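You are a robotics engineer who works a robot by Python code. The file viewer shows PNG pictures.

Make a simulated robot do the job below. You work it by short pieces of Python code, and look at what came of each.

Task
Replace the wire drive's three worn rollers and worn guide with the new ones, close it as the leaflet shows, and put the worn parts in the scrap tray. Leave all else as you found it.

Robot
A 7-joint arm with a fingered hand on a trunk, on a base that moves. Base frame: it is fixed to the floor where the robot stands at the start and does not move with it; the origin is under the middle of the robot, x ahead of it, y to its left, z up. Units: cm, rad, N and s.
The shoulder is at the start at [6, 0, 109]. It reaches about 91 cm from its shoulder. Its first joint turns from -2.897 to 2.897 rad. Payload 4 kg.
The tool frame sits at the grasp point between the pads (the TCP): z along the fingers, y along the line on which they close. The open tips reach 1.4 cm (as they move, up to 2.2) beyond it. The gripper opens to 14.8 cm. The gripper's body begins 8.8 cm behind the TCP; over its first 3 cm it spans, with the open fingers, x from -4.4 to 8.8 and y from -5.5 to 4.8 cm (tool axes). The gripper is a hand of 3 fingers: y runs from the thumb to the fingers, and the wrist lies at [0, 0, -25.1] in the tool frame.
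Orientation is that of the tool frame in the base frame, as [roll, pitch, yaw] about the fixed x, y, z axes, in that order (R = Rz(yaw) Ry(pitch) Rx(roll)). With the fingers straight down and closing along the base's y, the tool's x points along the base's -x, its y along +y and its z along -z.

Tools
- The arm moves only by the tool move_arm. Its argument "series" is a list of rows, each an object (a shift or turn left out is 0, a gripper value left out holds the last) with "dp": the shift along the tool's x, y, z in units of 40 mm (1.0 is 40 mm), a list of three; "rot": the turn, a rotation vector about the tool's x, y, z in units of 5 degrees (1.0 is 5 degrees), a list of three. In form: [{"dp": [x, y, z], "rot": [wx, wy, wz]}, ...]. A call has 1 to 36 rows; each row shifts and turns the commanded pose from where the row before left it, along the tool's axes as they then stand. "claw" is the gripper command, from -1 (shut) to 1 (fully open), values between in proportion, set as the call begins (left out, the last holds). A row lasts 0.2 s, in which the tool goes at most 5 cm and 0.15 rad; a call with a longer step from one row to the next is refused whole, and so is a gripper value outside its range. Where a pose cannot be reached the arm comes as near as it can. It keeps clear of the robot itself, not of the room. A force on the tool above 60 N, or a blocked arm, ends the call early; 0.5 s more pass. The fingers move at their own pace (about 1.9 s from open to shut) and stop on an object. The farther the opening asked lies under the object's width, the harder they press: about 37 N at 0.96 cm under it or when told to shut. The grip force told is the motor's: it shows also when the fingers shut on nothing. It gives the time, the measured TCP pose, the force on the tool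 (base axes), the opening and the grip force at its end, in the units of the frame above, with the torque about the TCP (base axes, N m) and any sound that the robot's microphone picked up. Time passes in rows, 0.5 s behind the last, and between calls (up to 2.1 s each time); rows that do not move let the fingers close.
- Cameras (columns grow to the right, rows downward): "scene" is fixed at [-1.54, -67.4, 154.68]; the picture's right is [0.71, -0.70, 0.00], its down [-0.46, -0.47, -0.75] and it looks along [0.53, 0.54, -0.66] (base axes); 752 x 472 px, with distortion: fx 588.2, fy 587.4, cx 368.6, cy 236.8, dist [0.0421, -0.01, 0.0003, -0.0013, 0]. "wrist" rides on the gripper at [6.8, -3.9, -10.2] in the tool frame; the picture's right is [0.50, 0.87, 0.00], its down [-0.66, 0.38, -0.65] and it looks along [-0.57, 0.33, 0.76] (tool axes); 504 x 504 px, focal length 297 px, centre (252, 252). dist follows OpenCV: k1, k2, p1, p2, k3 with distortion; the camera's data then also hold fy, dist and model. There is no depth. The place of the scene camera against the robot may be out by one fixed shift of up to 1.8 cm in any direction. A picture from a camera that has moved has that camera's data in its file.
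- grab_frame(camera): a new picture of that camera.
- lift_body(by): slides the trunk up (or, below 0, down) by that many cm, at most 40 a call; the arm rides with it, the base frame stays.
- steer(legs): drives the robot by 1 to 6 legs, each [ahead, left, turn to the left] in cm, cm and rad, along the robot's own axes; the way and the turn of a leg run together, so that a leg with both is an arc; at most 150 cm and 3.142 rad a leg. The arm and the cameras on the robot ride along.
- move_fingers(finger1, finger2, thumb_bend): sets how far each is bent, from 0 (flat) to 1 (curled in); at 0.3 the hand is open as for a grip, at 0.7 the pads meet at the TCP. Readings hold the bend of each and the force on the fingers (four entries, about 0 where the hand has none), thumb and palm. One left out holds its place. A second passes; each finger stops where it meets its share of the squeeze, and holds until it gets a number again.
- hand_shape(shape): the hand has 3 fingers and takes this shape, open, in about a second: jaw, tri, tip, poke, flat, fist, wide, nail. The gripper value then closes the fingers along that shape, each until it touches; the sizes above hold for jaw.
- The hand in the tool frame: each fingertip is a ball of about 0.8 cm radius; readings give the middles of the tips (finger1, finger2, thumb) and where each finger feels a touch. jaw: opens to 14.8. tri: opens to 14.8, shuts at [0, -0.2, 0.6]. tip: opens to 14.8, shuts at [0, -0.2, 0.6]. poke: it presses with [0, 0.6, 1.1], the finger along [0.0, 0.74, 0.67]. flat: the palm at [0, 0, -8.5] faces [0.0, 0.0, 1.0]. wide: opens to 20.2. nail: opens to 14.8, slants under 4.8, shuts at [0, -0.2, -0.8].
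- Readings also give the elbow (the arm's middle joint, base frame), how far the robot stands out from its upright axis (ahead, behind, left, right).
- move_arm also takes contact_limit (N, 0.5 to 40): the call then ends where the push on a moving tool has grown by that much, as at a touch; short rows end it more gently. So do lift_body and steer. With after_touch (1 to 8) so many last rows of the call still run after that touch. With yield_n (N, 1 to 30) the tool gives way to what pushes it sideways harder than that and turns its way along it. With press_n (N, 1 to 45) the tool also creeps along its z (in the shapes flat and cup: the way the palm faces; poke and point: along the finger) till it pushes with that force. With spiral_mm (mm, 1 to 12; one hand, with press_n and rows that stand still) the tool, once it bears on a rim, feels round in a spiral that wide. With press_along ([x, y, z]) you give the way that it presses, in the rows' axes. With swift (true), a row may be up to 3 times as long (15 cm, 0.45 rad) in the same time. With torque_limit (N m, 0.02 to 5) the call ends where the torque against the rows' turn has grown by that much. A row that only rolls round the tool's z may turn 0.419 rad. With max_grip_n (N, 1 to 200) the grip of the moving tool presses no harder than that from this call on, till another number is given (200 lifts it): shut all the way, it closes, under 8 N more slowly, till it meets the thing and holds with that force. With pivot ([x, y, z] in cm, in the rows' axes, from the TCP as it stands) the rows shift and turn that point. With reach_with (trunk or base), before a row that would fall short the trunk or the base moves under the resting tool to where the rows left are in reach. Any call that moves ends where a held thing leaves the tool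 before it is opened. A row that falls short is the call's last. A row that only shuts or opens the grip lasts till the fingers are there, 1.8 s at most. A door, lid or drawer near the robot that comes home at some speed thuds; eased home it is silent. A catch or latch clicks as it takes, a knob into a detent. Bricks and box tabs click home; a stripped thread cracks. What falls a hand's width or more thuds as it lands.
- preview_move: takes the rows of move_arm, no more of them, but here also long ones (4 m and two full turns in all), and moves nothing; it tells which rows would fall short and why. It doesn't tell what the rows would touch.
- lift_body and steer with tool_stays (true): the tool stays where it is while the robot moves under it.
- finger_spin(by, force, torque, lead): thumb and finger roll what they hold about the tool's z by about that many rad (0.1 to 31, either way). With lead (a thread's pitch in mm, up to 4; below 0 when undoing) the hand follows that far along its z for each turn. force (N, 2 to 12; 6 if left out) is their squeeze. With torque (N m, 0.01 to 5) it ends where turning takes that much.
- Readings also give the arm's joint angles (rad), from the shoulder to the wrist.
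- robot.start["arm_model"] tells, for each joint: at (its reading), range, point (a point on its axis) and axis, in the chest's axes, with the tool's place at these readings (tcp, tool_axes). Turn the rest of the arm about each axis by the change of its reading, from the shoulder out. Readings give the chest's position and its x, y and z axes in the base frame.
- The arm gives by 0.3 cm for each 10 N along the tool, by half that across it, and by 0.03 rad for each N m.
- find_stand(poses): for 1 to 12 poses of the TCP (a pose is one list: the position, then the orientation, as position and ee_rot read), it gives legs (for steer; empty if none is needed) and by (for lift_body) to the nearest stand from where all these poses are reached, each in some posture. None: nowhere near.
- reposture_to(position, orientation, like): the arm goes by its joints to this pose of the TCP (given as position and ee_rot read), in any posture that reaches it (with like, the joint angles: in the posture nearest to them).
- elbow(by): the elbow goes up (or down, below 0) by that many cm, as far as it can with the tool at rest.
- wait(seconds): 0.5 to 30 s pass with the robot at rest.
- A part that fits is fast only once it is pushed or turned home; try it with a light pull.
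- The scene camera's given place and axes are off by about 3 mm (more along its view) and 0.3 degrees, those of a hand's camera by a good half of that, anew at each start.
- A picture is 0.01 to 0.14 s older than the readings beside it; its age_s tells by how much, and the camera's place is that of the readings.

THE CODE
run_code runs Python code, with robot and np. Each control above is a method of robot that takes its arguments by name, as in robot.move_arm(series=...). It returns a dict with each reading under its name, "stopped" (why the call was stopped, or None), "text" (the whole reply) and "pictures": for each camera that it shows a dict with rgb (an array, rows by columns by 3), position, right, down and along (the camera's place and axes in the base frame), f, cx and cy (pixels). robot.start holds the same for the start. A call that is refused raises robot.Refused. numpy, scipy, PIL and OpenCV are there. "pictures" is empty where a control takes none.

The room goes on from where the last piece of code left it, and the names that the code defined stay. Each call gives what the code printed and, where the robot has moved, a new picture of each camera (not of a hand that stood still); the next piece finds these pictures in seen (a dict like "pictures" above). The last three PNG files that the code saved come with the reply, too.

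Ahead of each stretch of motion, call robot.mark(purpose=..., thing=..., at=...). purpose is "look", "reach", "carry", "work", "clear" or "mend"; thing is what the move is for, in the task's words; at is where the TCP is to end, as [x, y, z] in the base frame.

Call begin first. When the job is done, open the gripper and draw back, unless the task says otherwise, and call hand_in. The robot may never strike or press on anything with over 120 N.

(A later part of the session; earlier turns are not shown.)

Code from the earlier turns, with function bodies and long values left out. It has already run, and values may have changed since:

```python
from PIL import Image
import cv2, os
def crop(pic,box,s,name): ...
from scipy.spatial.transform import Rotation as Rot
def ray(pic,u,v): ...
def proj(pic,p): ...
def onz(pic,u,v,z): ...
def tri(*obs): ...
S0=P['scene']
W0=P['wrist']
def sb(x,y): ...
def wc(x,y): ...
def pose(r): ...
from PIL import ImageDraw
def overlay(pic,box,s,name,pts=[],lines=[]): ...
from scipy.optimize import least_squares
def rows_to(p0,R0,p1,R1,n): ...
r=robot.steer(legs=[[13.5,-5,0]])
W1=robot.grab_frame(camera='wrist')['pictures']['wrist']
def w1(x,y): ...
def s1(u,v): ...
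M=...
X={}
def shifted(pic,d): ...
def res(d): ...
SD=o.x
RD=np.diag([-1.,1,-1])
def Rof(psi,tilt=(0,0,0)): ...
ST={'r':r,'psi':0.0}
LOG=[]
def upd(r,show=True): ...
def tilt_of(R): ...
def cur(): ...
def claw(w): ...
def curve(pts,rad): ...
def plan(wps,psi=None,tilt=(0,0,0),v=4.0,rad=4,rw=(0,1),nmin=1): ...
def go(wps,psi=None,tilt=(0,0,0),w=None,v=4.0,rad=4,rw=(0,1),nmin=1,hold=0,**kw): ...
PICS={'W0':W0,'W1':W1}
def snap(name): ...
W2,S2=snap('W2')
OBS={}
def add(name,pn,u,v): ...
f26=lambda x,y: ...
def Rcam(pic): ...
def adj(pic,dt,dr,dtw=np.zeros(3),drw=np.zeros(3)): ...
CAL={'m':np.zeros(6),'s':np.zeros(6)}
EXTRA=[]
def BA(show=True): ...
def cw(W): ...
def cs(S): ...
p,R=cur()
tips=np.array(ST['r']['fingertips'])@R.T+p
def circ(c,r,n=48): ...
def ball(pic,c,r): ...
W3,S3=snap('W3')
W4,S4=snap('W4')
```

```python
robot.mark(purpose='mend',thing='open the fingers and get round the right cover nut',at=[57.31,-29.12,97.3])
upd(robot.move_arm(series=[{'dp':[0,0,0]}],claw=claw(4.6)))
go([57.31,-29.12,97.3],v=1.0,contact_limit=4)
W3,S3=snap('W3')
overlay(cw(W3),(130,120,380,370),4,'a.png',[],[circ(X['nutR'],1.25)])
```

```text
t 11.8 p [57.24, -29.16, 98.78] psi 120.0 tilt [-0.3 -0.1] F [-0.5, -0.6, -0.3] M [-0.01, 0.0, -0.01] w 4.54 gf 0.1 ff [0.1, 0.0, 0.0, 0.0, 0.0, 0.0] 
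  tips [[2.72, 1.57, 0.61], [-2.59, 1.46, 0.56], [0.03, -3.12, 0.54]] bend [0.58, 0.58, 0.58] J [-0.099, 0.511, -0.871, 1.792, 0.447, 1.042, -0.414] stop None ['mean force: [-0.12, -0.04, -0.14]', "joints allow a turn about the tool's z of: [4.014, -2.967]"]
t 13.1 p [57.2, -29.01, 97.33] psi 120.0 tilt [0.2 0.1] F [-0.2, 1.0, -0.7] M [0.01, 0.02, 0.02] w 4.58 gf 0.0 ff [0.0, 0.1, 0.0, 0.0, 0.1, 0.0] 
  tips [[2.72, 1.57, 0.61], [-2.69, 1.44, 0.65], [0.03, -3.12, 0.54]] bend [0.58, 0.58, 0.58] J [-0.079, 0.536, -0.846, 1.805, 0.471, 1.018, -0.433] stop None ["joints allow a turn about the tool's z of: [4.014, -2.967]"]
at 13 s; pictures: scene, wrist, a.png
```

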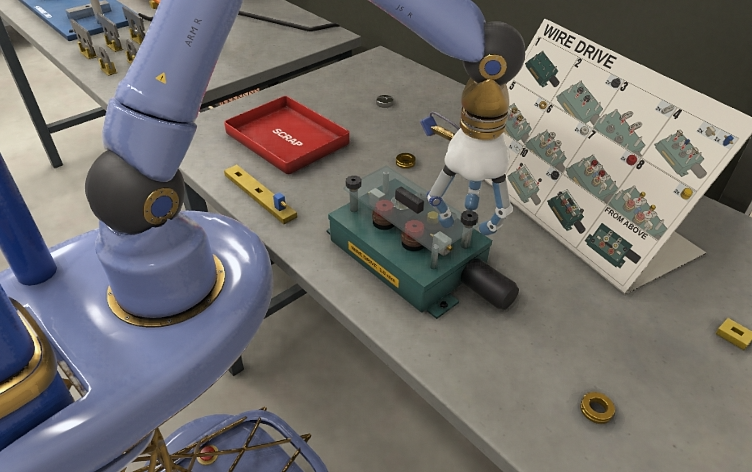

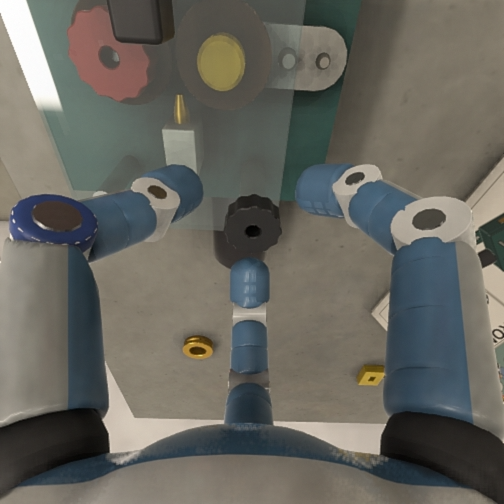

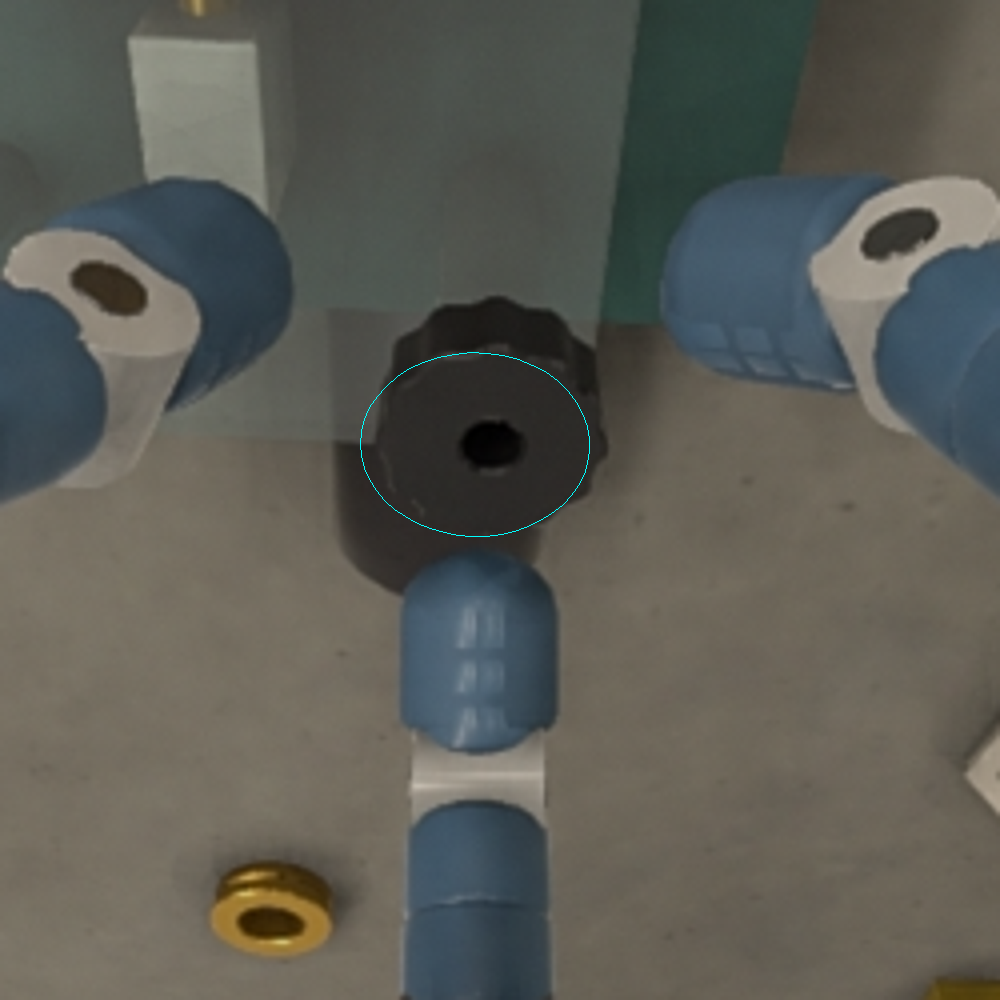

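```python
robot.mark(purpose='work',thing='undo right cover nut',at=[57.35,-29.1,97.6])
upd(robot.finger_spin(by=-6.3,lead=-1.25,force=6))
W4,S4=snap('W4')
overlay(cw(W4),(130,120,380,370),4,'b.png',[],[circ(X['nutR'],1.25)])
crop(S4,(420,170,520,260),8,'c.png')
```

```text
t 48.9 p [57.51, -29.12, 97.4] psi 118.6 tilt [ 0.4 -0.3] F [-0.5, -0.9, 0.5] M [0.03, 0.01, -0.02] w 3.05 gf 0.1 ff [0.0, 0.1, 0.1, 0.0, 0.1, 0.0] 
  tips [[2.12, 1.24, 0.61], [-2.03, 1.2, 0.56], [-0.03, -2.37, 0.7]] bend [0.62, 0.62, 0.62] J [0.141, 0.45, -0.543, 1.799, 0.288, 0.97, -0.305] stop None ['mean force: [-0.17, 0.23, -0.24]', 'fingers rolled: -6.301', 'strokes: 4']
at 49 s; pictures: scene, wrist, b.png, c.png
```

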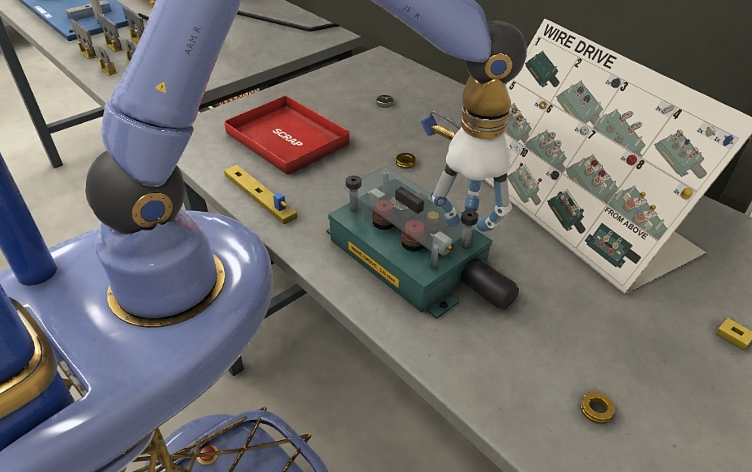

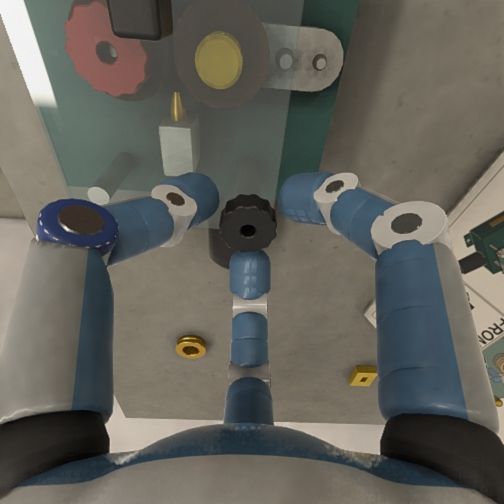

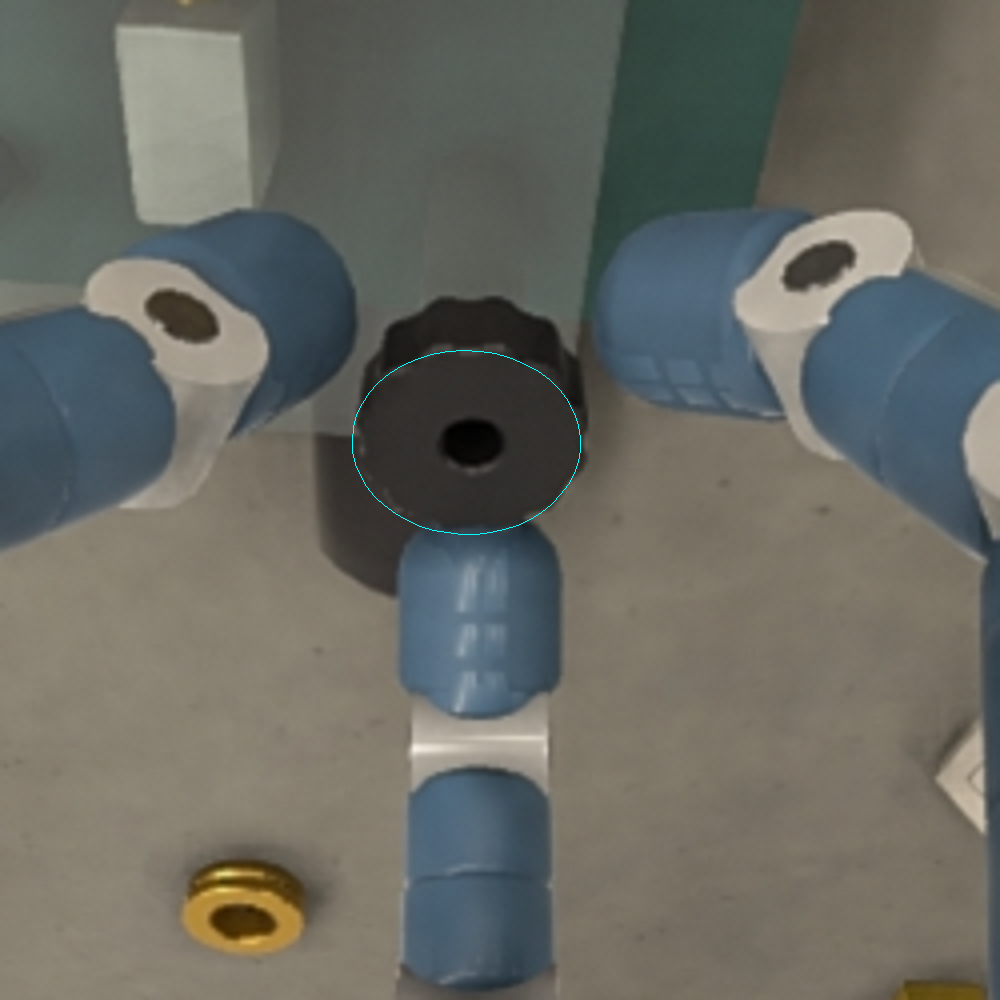

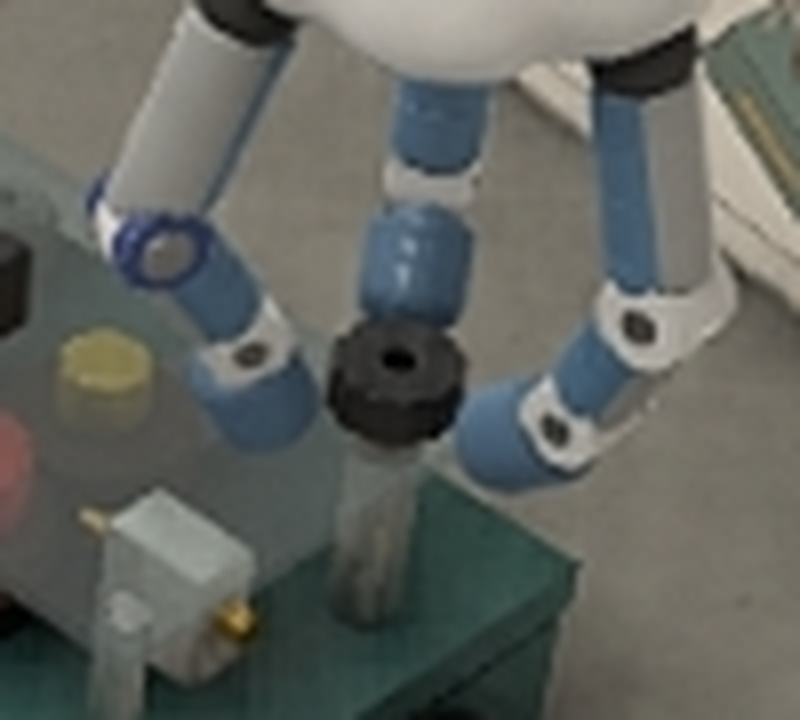

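```python
upd(robot.finger_spin(by=-31,lead=-1.0,force=6))
W4,S4=snap('W4')
overlay(cw(W4),(130,120,380,370),4,'b.png',[],[circ(X['nutR'],1.25)])
crop(S4,(420,170,520,260),8,'c.png')
```

```text
t 122.0 p [57.41, -29.05, 97.66] psi -32.1 tilt [-0.1 -0.4] F [0.3, -0.6, 0.2] M [0.0, -0.01, 0.0] w 2.78 gf 0.1 ff [0.1, 0.0, 0.0, 0.0, 0.1, 0.0] 
  tips [[1.89, 1.11, 0.58], [-1.9, 1.02, 0.64], [0.03, -2.16, 0.63]] bend [0.63, 0.62, 0.63] J [0.764, 0.401, 0.244, 1.805, -0.117, 0.941, -2.602] stop None ['mean force: [0.24, 0.12, 0.06]', 'fingers rolled: -18.326', 'strokes: 7']
at 122 s; pictures: scene, wrist, b.png, c.png
```

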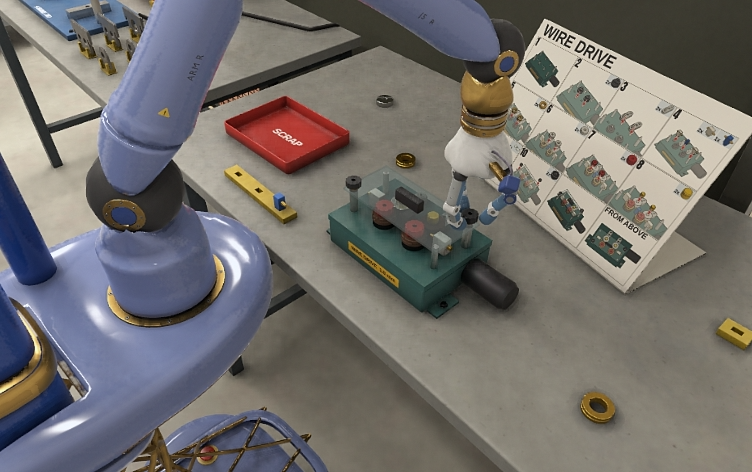

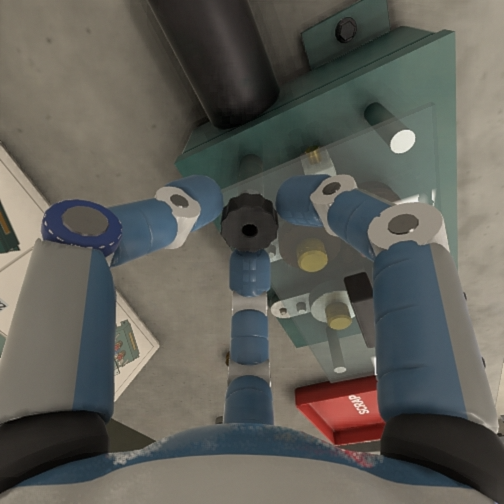

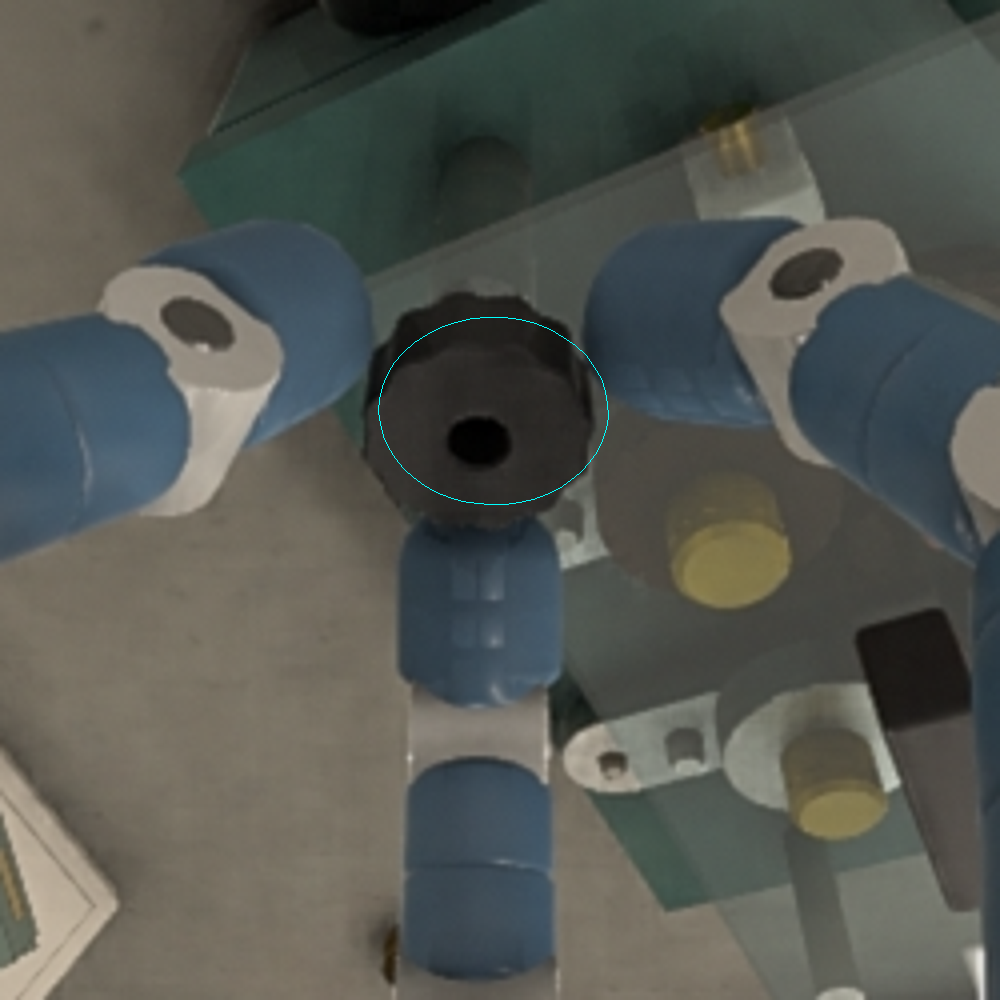

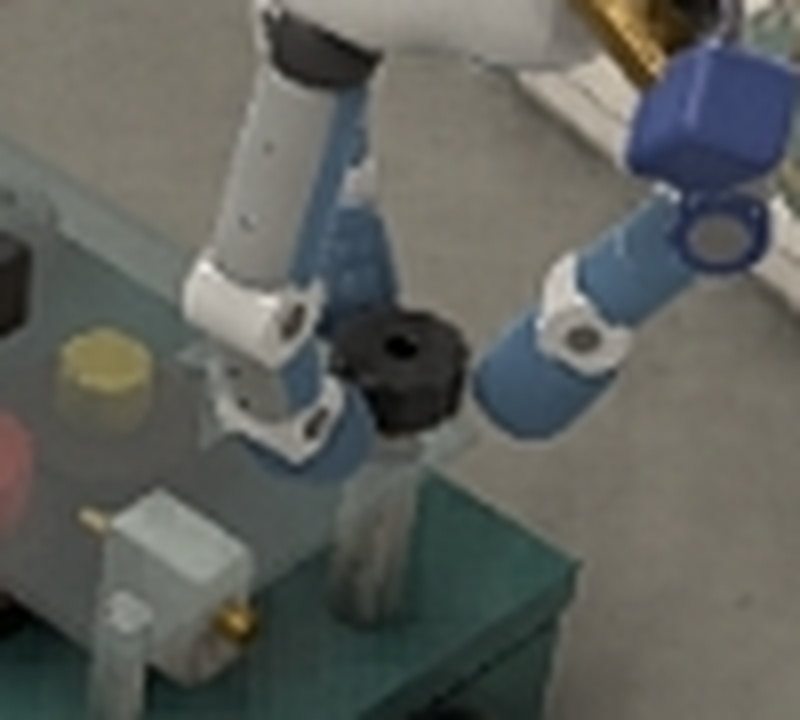

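```python
PICS['W5']=W4
upd(robot.finger_spin(by=-18,lead=-1.0,force=6))
W6,S6=snap('W6')
overlay(cw(W6),(130,120,380,370),4,'b.png',[],[circ(X['nutR'],1.25)])
crop(S6,(420,170,520,260),8,'c.png')
```

```text
t 139.3 p [57.49, -29.08, 98.13] psi -82.3 tilt [-0.4 -0.2] F [0.2, 0.2, -0.3] M [0.0, -0.01, 0.0] w 2.08 gf 4.3 ff [3.7, 4.3, 0.0, 0.0, 4.4, 0.0] 
  tips [[1.59, 0.94, 0.5], [-1.56, 0.88, 0.63], [0.04, -1.86, 0.6]] bend [0.64, 0.65, 0.65] J [1.428, 0.733, 1.23, 1.798, -0.759, 1.171, -2.96] stop it has come off its thread and is still held ['touch: [[1.11, 0.6, 0.46], [-0.99, 0.75, 0.62], [-0.01, -1.16, 0.58]]', 'fingers rolled: -4.014', 'strokes: 2', 'stopped: it has come off its thread and is still held']
at 139 s; pictures: scene, wrist, b.png, c.png
```

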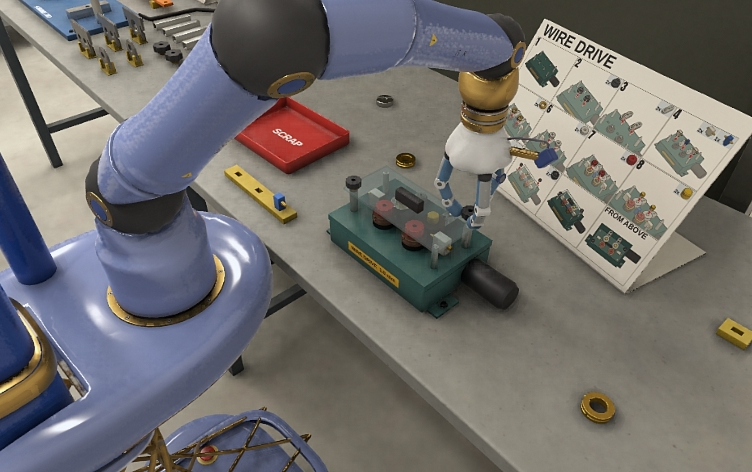

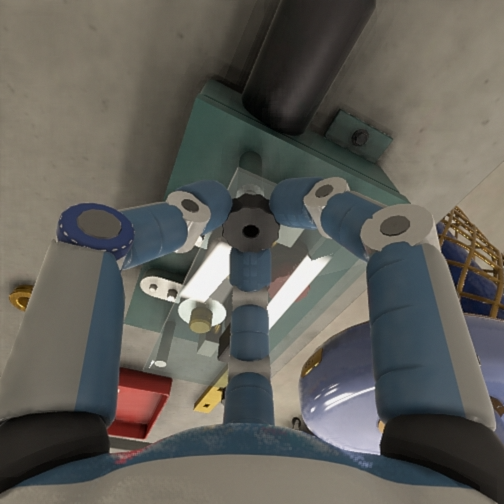

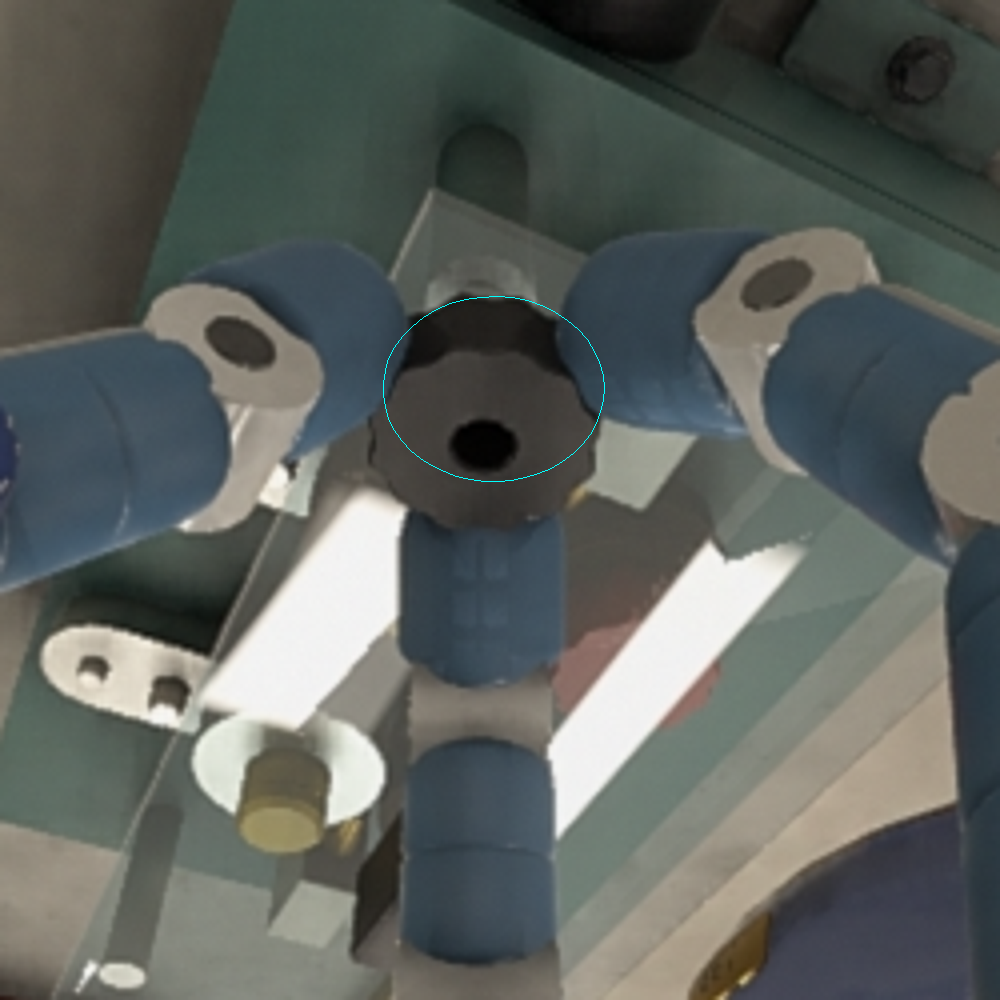

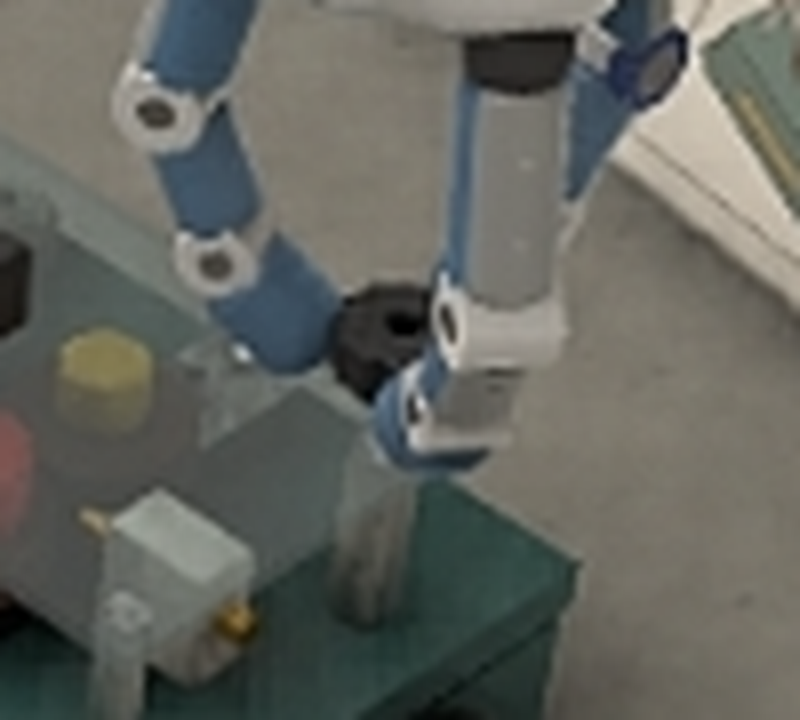

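```python
def ortho(pic,z,xr,yr,res,name,grid=5,pts=[],lines=[]):
    xs=np.arange(xr[1],xr[0],-res);ys=np.arange(yr[1],yr[0],-res)
    G=np.stack(np.meshgrid(xs,ys,indexing='ij'),-1);Pn=np.c_[G.reshape(-1,2),np.full(G.shape[0]*G.shape[1],z)]
    uv=proj(pic,Pn).reshape(G.shape).astype(np.float32)
    im=Image.fromarray(cv2.remap(pic['rgb'],uv[...,0],uv[...,1],cv2.INTER_CUBIC));d=ImageDraw.Draw(im,'RGBA')
    f=lambda q:((yr[1]-q[1])/res,(xr[1]-q[0])/res)
    if grid:
        for x in np.arange(np.ceil(xr[0]/grid)*grid,xr[1],grid):
            yy=(xr[1]-x)/res;d.line([0,yy,im.width,yy],fill=(255,255,255,50));d.text((2,yy),'%g'%x,fill=(255,255,0))
        for y in np.arange(np.ceil(yr[0]/grid)*grid,yr[1],grid):
            xx=(yr[1]-y)/res;d.line([xx,0,xx,im.height],fill=(255,255,255,50));d.text((xx+2,2),'%g'%y,fill=(255,255,0))
    for q in pts:
        x,y=f(q);d.line([x-6,y,x+6,y],fill=(0,255,0));d.line([x,y-6,x,y+6],fill=(0,255,0))
    for L in lines: d.line([f(q) for q in L],fill=(0,255,255))
    if name: im.save(name)
    return im
ortho(cs(PICS['SW2']),85.25,(30,100),(-80,40),0.075,'a.png')
```

```text
at 139 s; pictures: a.png
```

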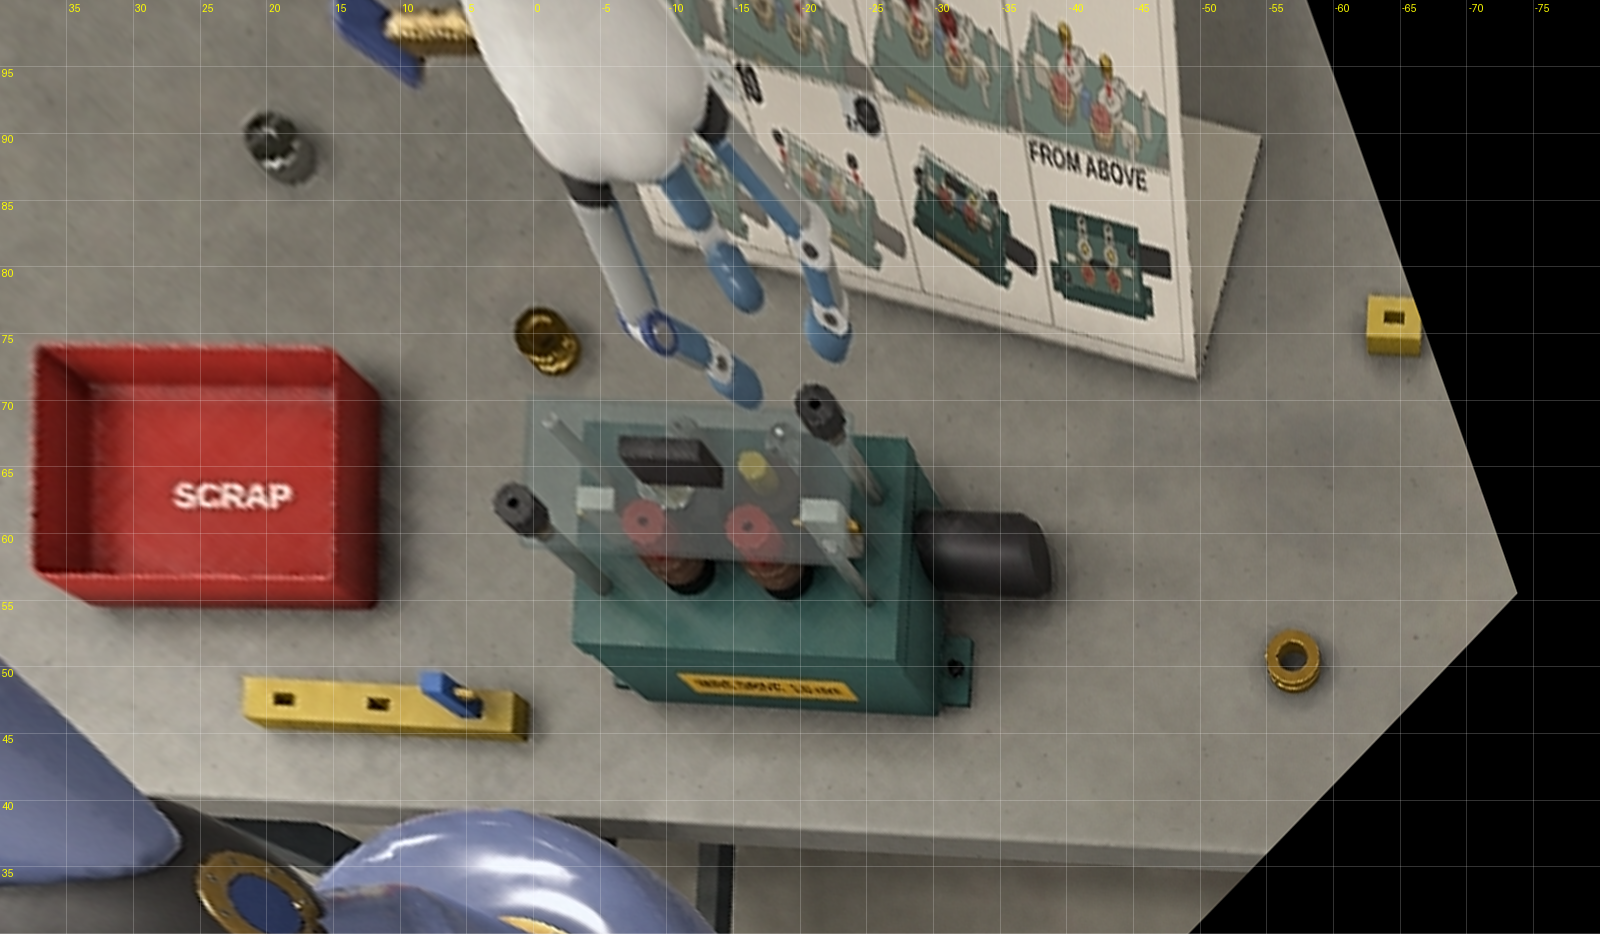

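```python
robot.mark(purpose='carry',thing='right cover nut to the table',at=[47.5,-40.5,87.2])
p,R=cur()
go([[p[0],p[1],102],[47.5,-40.5,101],[47.5,-40.5,89.0]],psi=30,rad=5,rw=(0.1,0.95))
W7,S7=snap('W7')
c=proj(cs(S7),cur()[0]).astype(int)
crop(S7,(c[0]-50,c[1]-50,c[0]+50,c[1]+50),8,'c.png')
overlay(cw(W7),(130,120,380,370),4,'b.png')
```

```text
t 143.3 p [47.33, -40.6, 89.2] psi 30.1 tilt [0.1 0.2] F [-0.5, -0.1, -0.5] M [-0.02, 0.0, 0.0] w 2.05 gf 26.1 ff [25.1, 25.8, 0.0, 0.1, 25.9, 0.1] 
  tips [[1.49, 0.89, 0.46], [-1.42, 0.85, 0.45], [-0.02, -1.57, 0.52]] bend [0.65, 0.66, 0.65] J [1.457, 0.677, 0.724, 1.857, -0.593, 0.84, -1.475] stop None ['touch: [[1.06, 0.75, 0.53], [-0.94, 0.71, 0.49], [0.03, -0.98, 0.47]]', "joints allow a turn about the tool's z of: [5.76, -1.92]"]
at 143 s; pictures: scene, wrist, c.png, b.png
```

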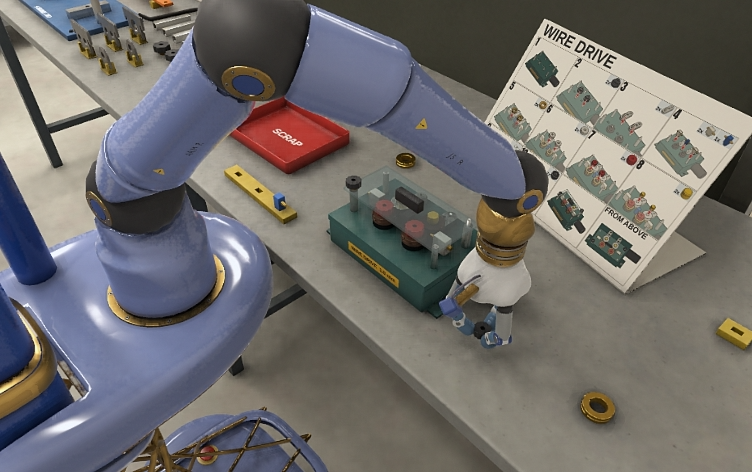

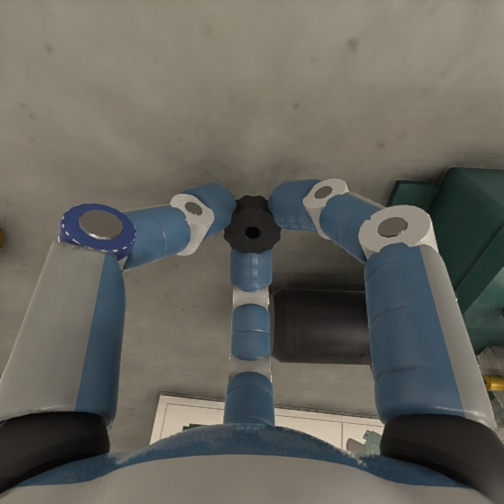

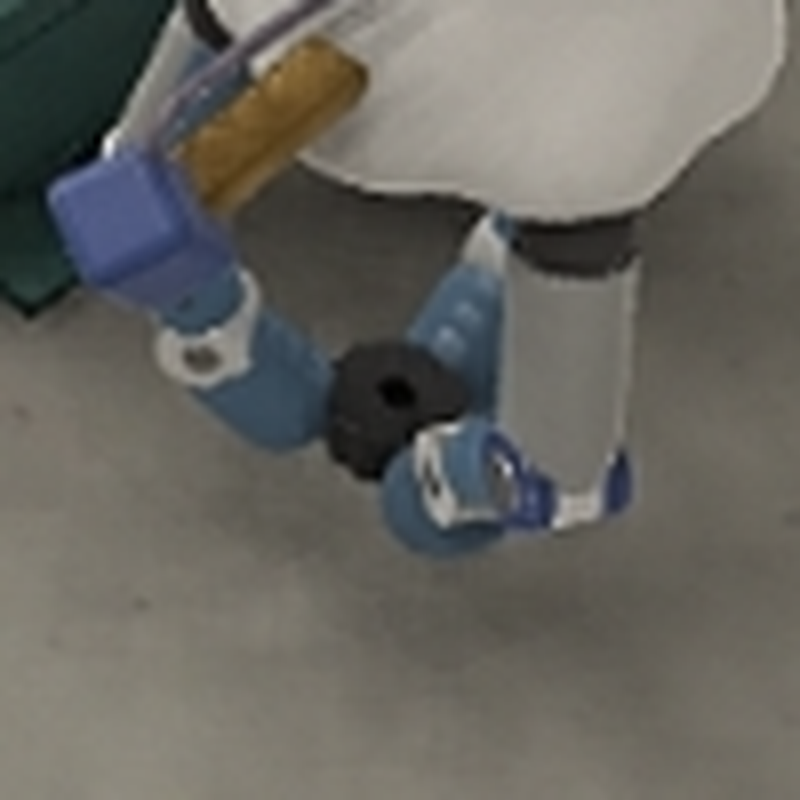

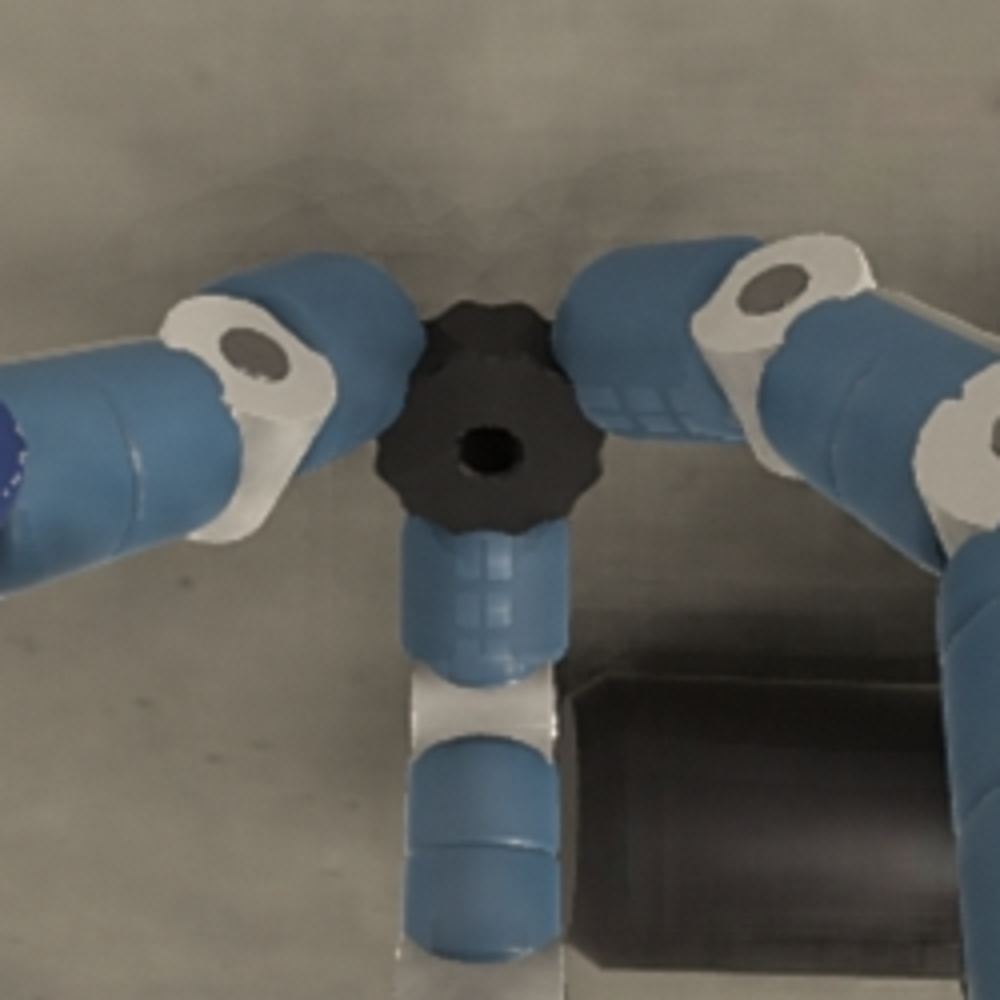

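```python
p,R=cur()
go([p[0],p[1],86.3],v=0.5,contact_limit=2.5)
W7,S7=snap('W7')
c=proj(cs(S7),cur()[0]).astype(int)
crop(S7,(c[0]-50,c[1]-50,c[0]+50,c[1]+50),8,'c.png')
```

```text
t 145.4 p [47.55, -40.49, 86.53] psi 29.8 tilt [-0.2 -0.2] F [-0.1, -0.1, 1.9] M [0.01, -0.03, -0.02] w 2.06 gf 29.7 ff [27.5, 29.0, 0.1, 0.0, 28.5, 0.1] 
  tips [[1.52, 1.04, 0.49], [-1.42, 0.85, 0.45], [0.04, -1.52, 0.54]] bend [0.65, 0.66, 0.65] J [1.426, 0.721, 0.682, 1.868, -0.635, 0.777, -1.447] stop stopped in row 8: the force on the tool changed by as much as was asked; the commanded pose now lies on the row's line, as far along as the tool got ['touch: [[1.03, 0.68, 0.54], [-0.95, 0.7, 0.53], [0.0, -1.11, 0.54]]', "joints allow a turn about the tool's z of: [5.76, -1.92]", "stopped in row 8: the force on the tool changed by as much as was asked; the commanded pose now lies on the row's line, as far along as the tool got"]
at 145 s; pictures: scene, wrist, c.png
```

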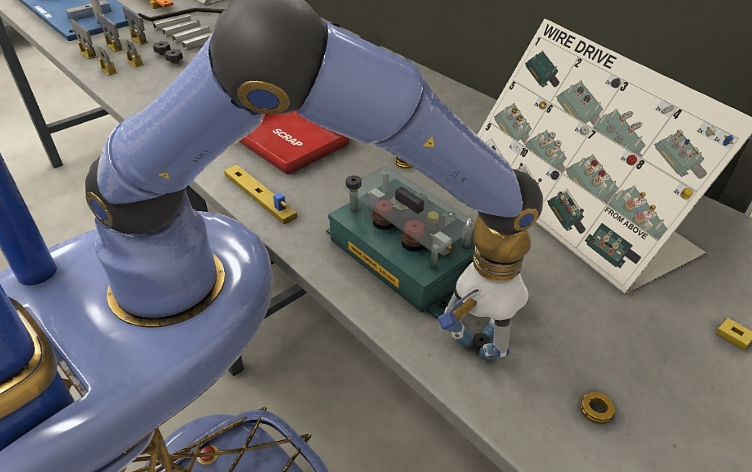

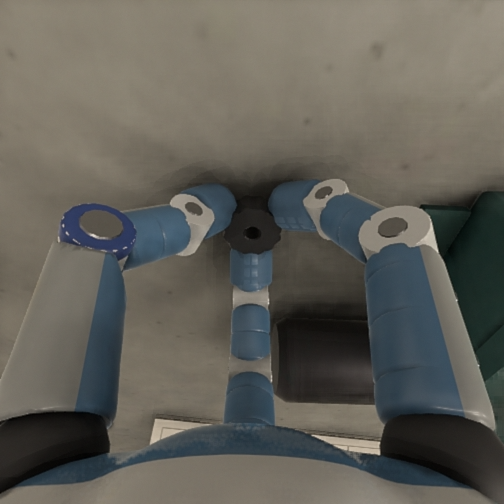

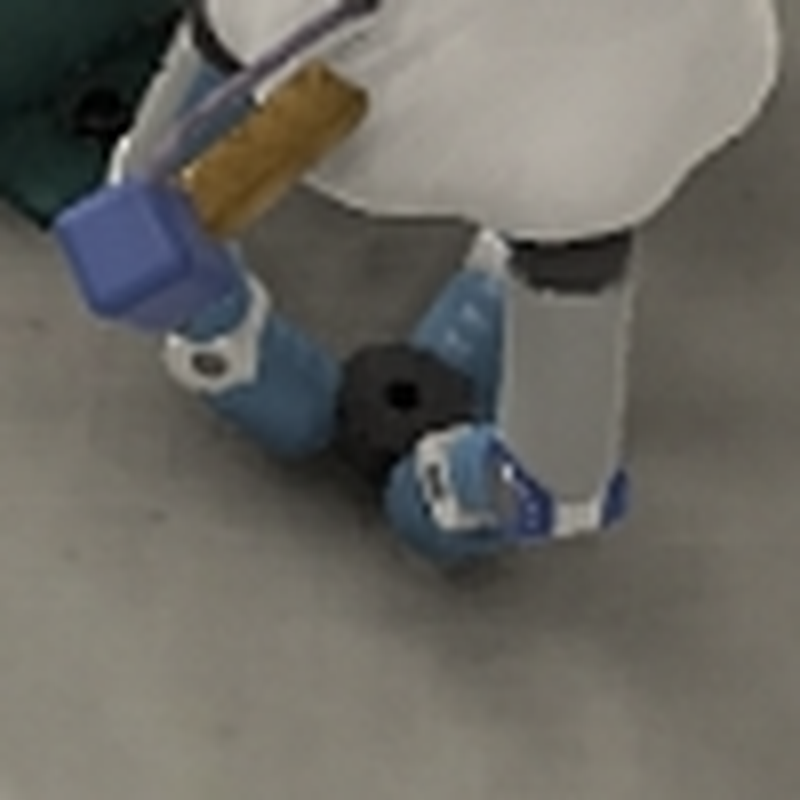

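```python
def go(wps,psi=None,tilt=(0,0,0),w=None,v=4.0,rad=4,rw=(0,1),nmin=1,hold=0,pre=0,**kw):
    if np.ndim(wps[0])==0: wps=[wps]
    rows,psi=plan(wps,psi,tilt,v,rad,rw,nmin);rows=[{'dp':[0,0,0]}]*pre+rows+[{'dp':[0,0,0]}]*hold
    if w is not None: kw['claw']=claw(w)
    assert len(rows)<=36,len(rows)
    ST['psi_exp']=psi
    return upd(robot.move_arm(series=rows,**kw))
PARK={'nutR':np.array([47.52,-40.5,86.53])}
p,R=cur()
robot.mark(purpose='reach',thing='left cover nut',at=[51.25,-10.5,100.5])
go([[p[0],p[1],103],[51.25,-10.5,104],[51.25,-10.5,100.5]],psi=150,w=4.4,pre=3,rad=6,rw=(0.12,0.95))
W8,S8=snap('W8')
overlay(cw(W8),(0,0,504,504),2.6,'a.png',[X[k] for k in X],[circ(X['nutL'],1.25)])
overlay(cs(S8),(430,180,530,380),6,'b.png',[X[k] for k in X])
```

```text
t 151.2 p [51.15, -10.34, 100.6] psi 150.1 tilt [-0.1 -0.4] F [-0.3, -0.3, -0.5] M [0.03, -0.01, 0.0] w 4.49 gf 0.1 ff [0.0, 0.1, 0.0, 0.1, 0.0, 0.0] 
  tips [[2.6, 1.52, 0.6], [-2.63, 1.52, 0.63], [-0.02, -2.99, 0.56]] bend [0.58, 0.58, 0.58] J [1.004, 0.019, 0.846, 2.218, -0.019, 0.906, 0.904] stop None ["joints allow a turn about the tool's z of: [2.094, -5.061]"]
at 151 s; pictures: scene, wrist, a.png, b.png
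```

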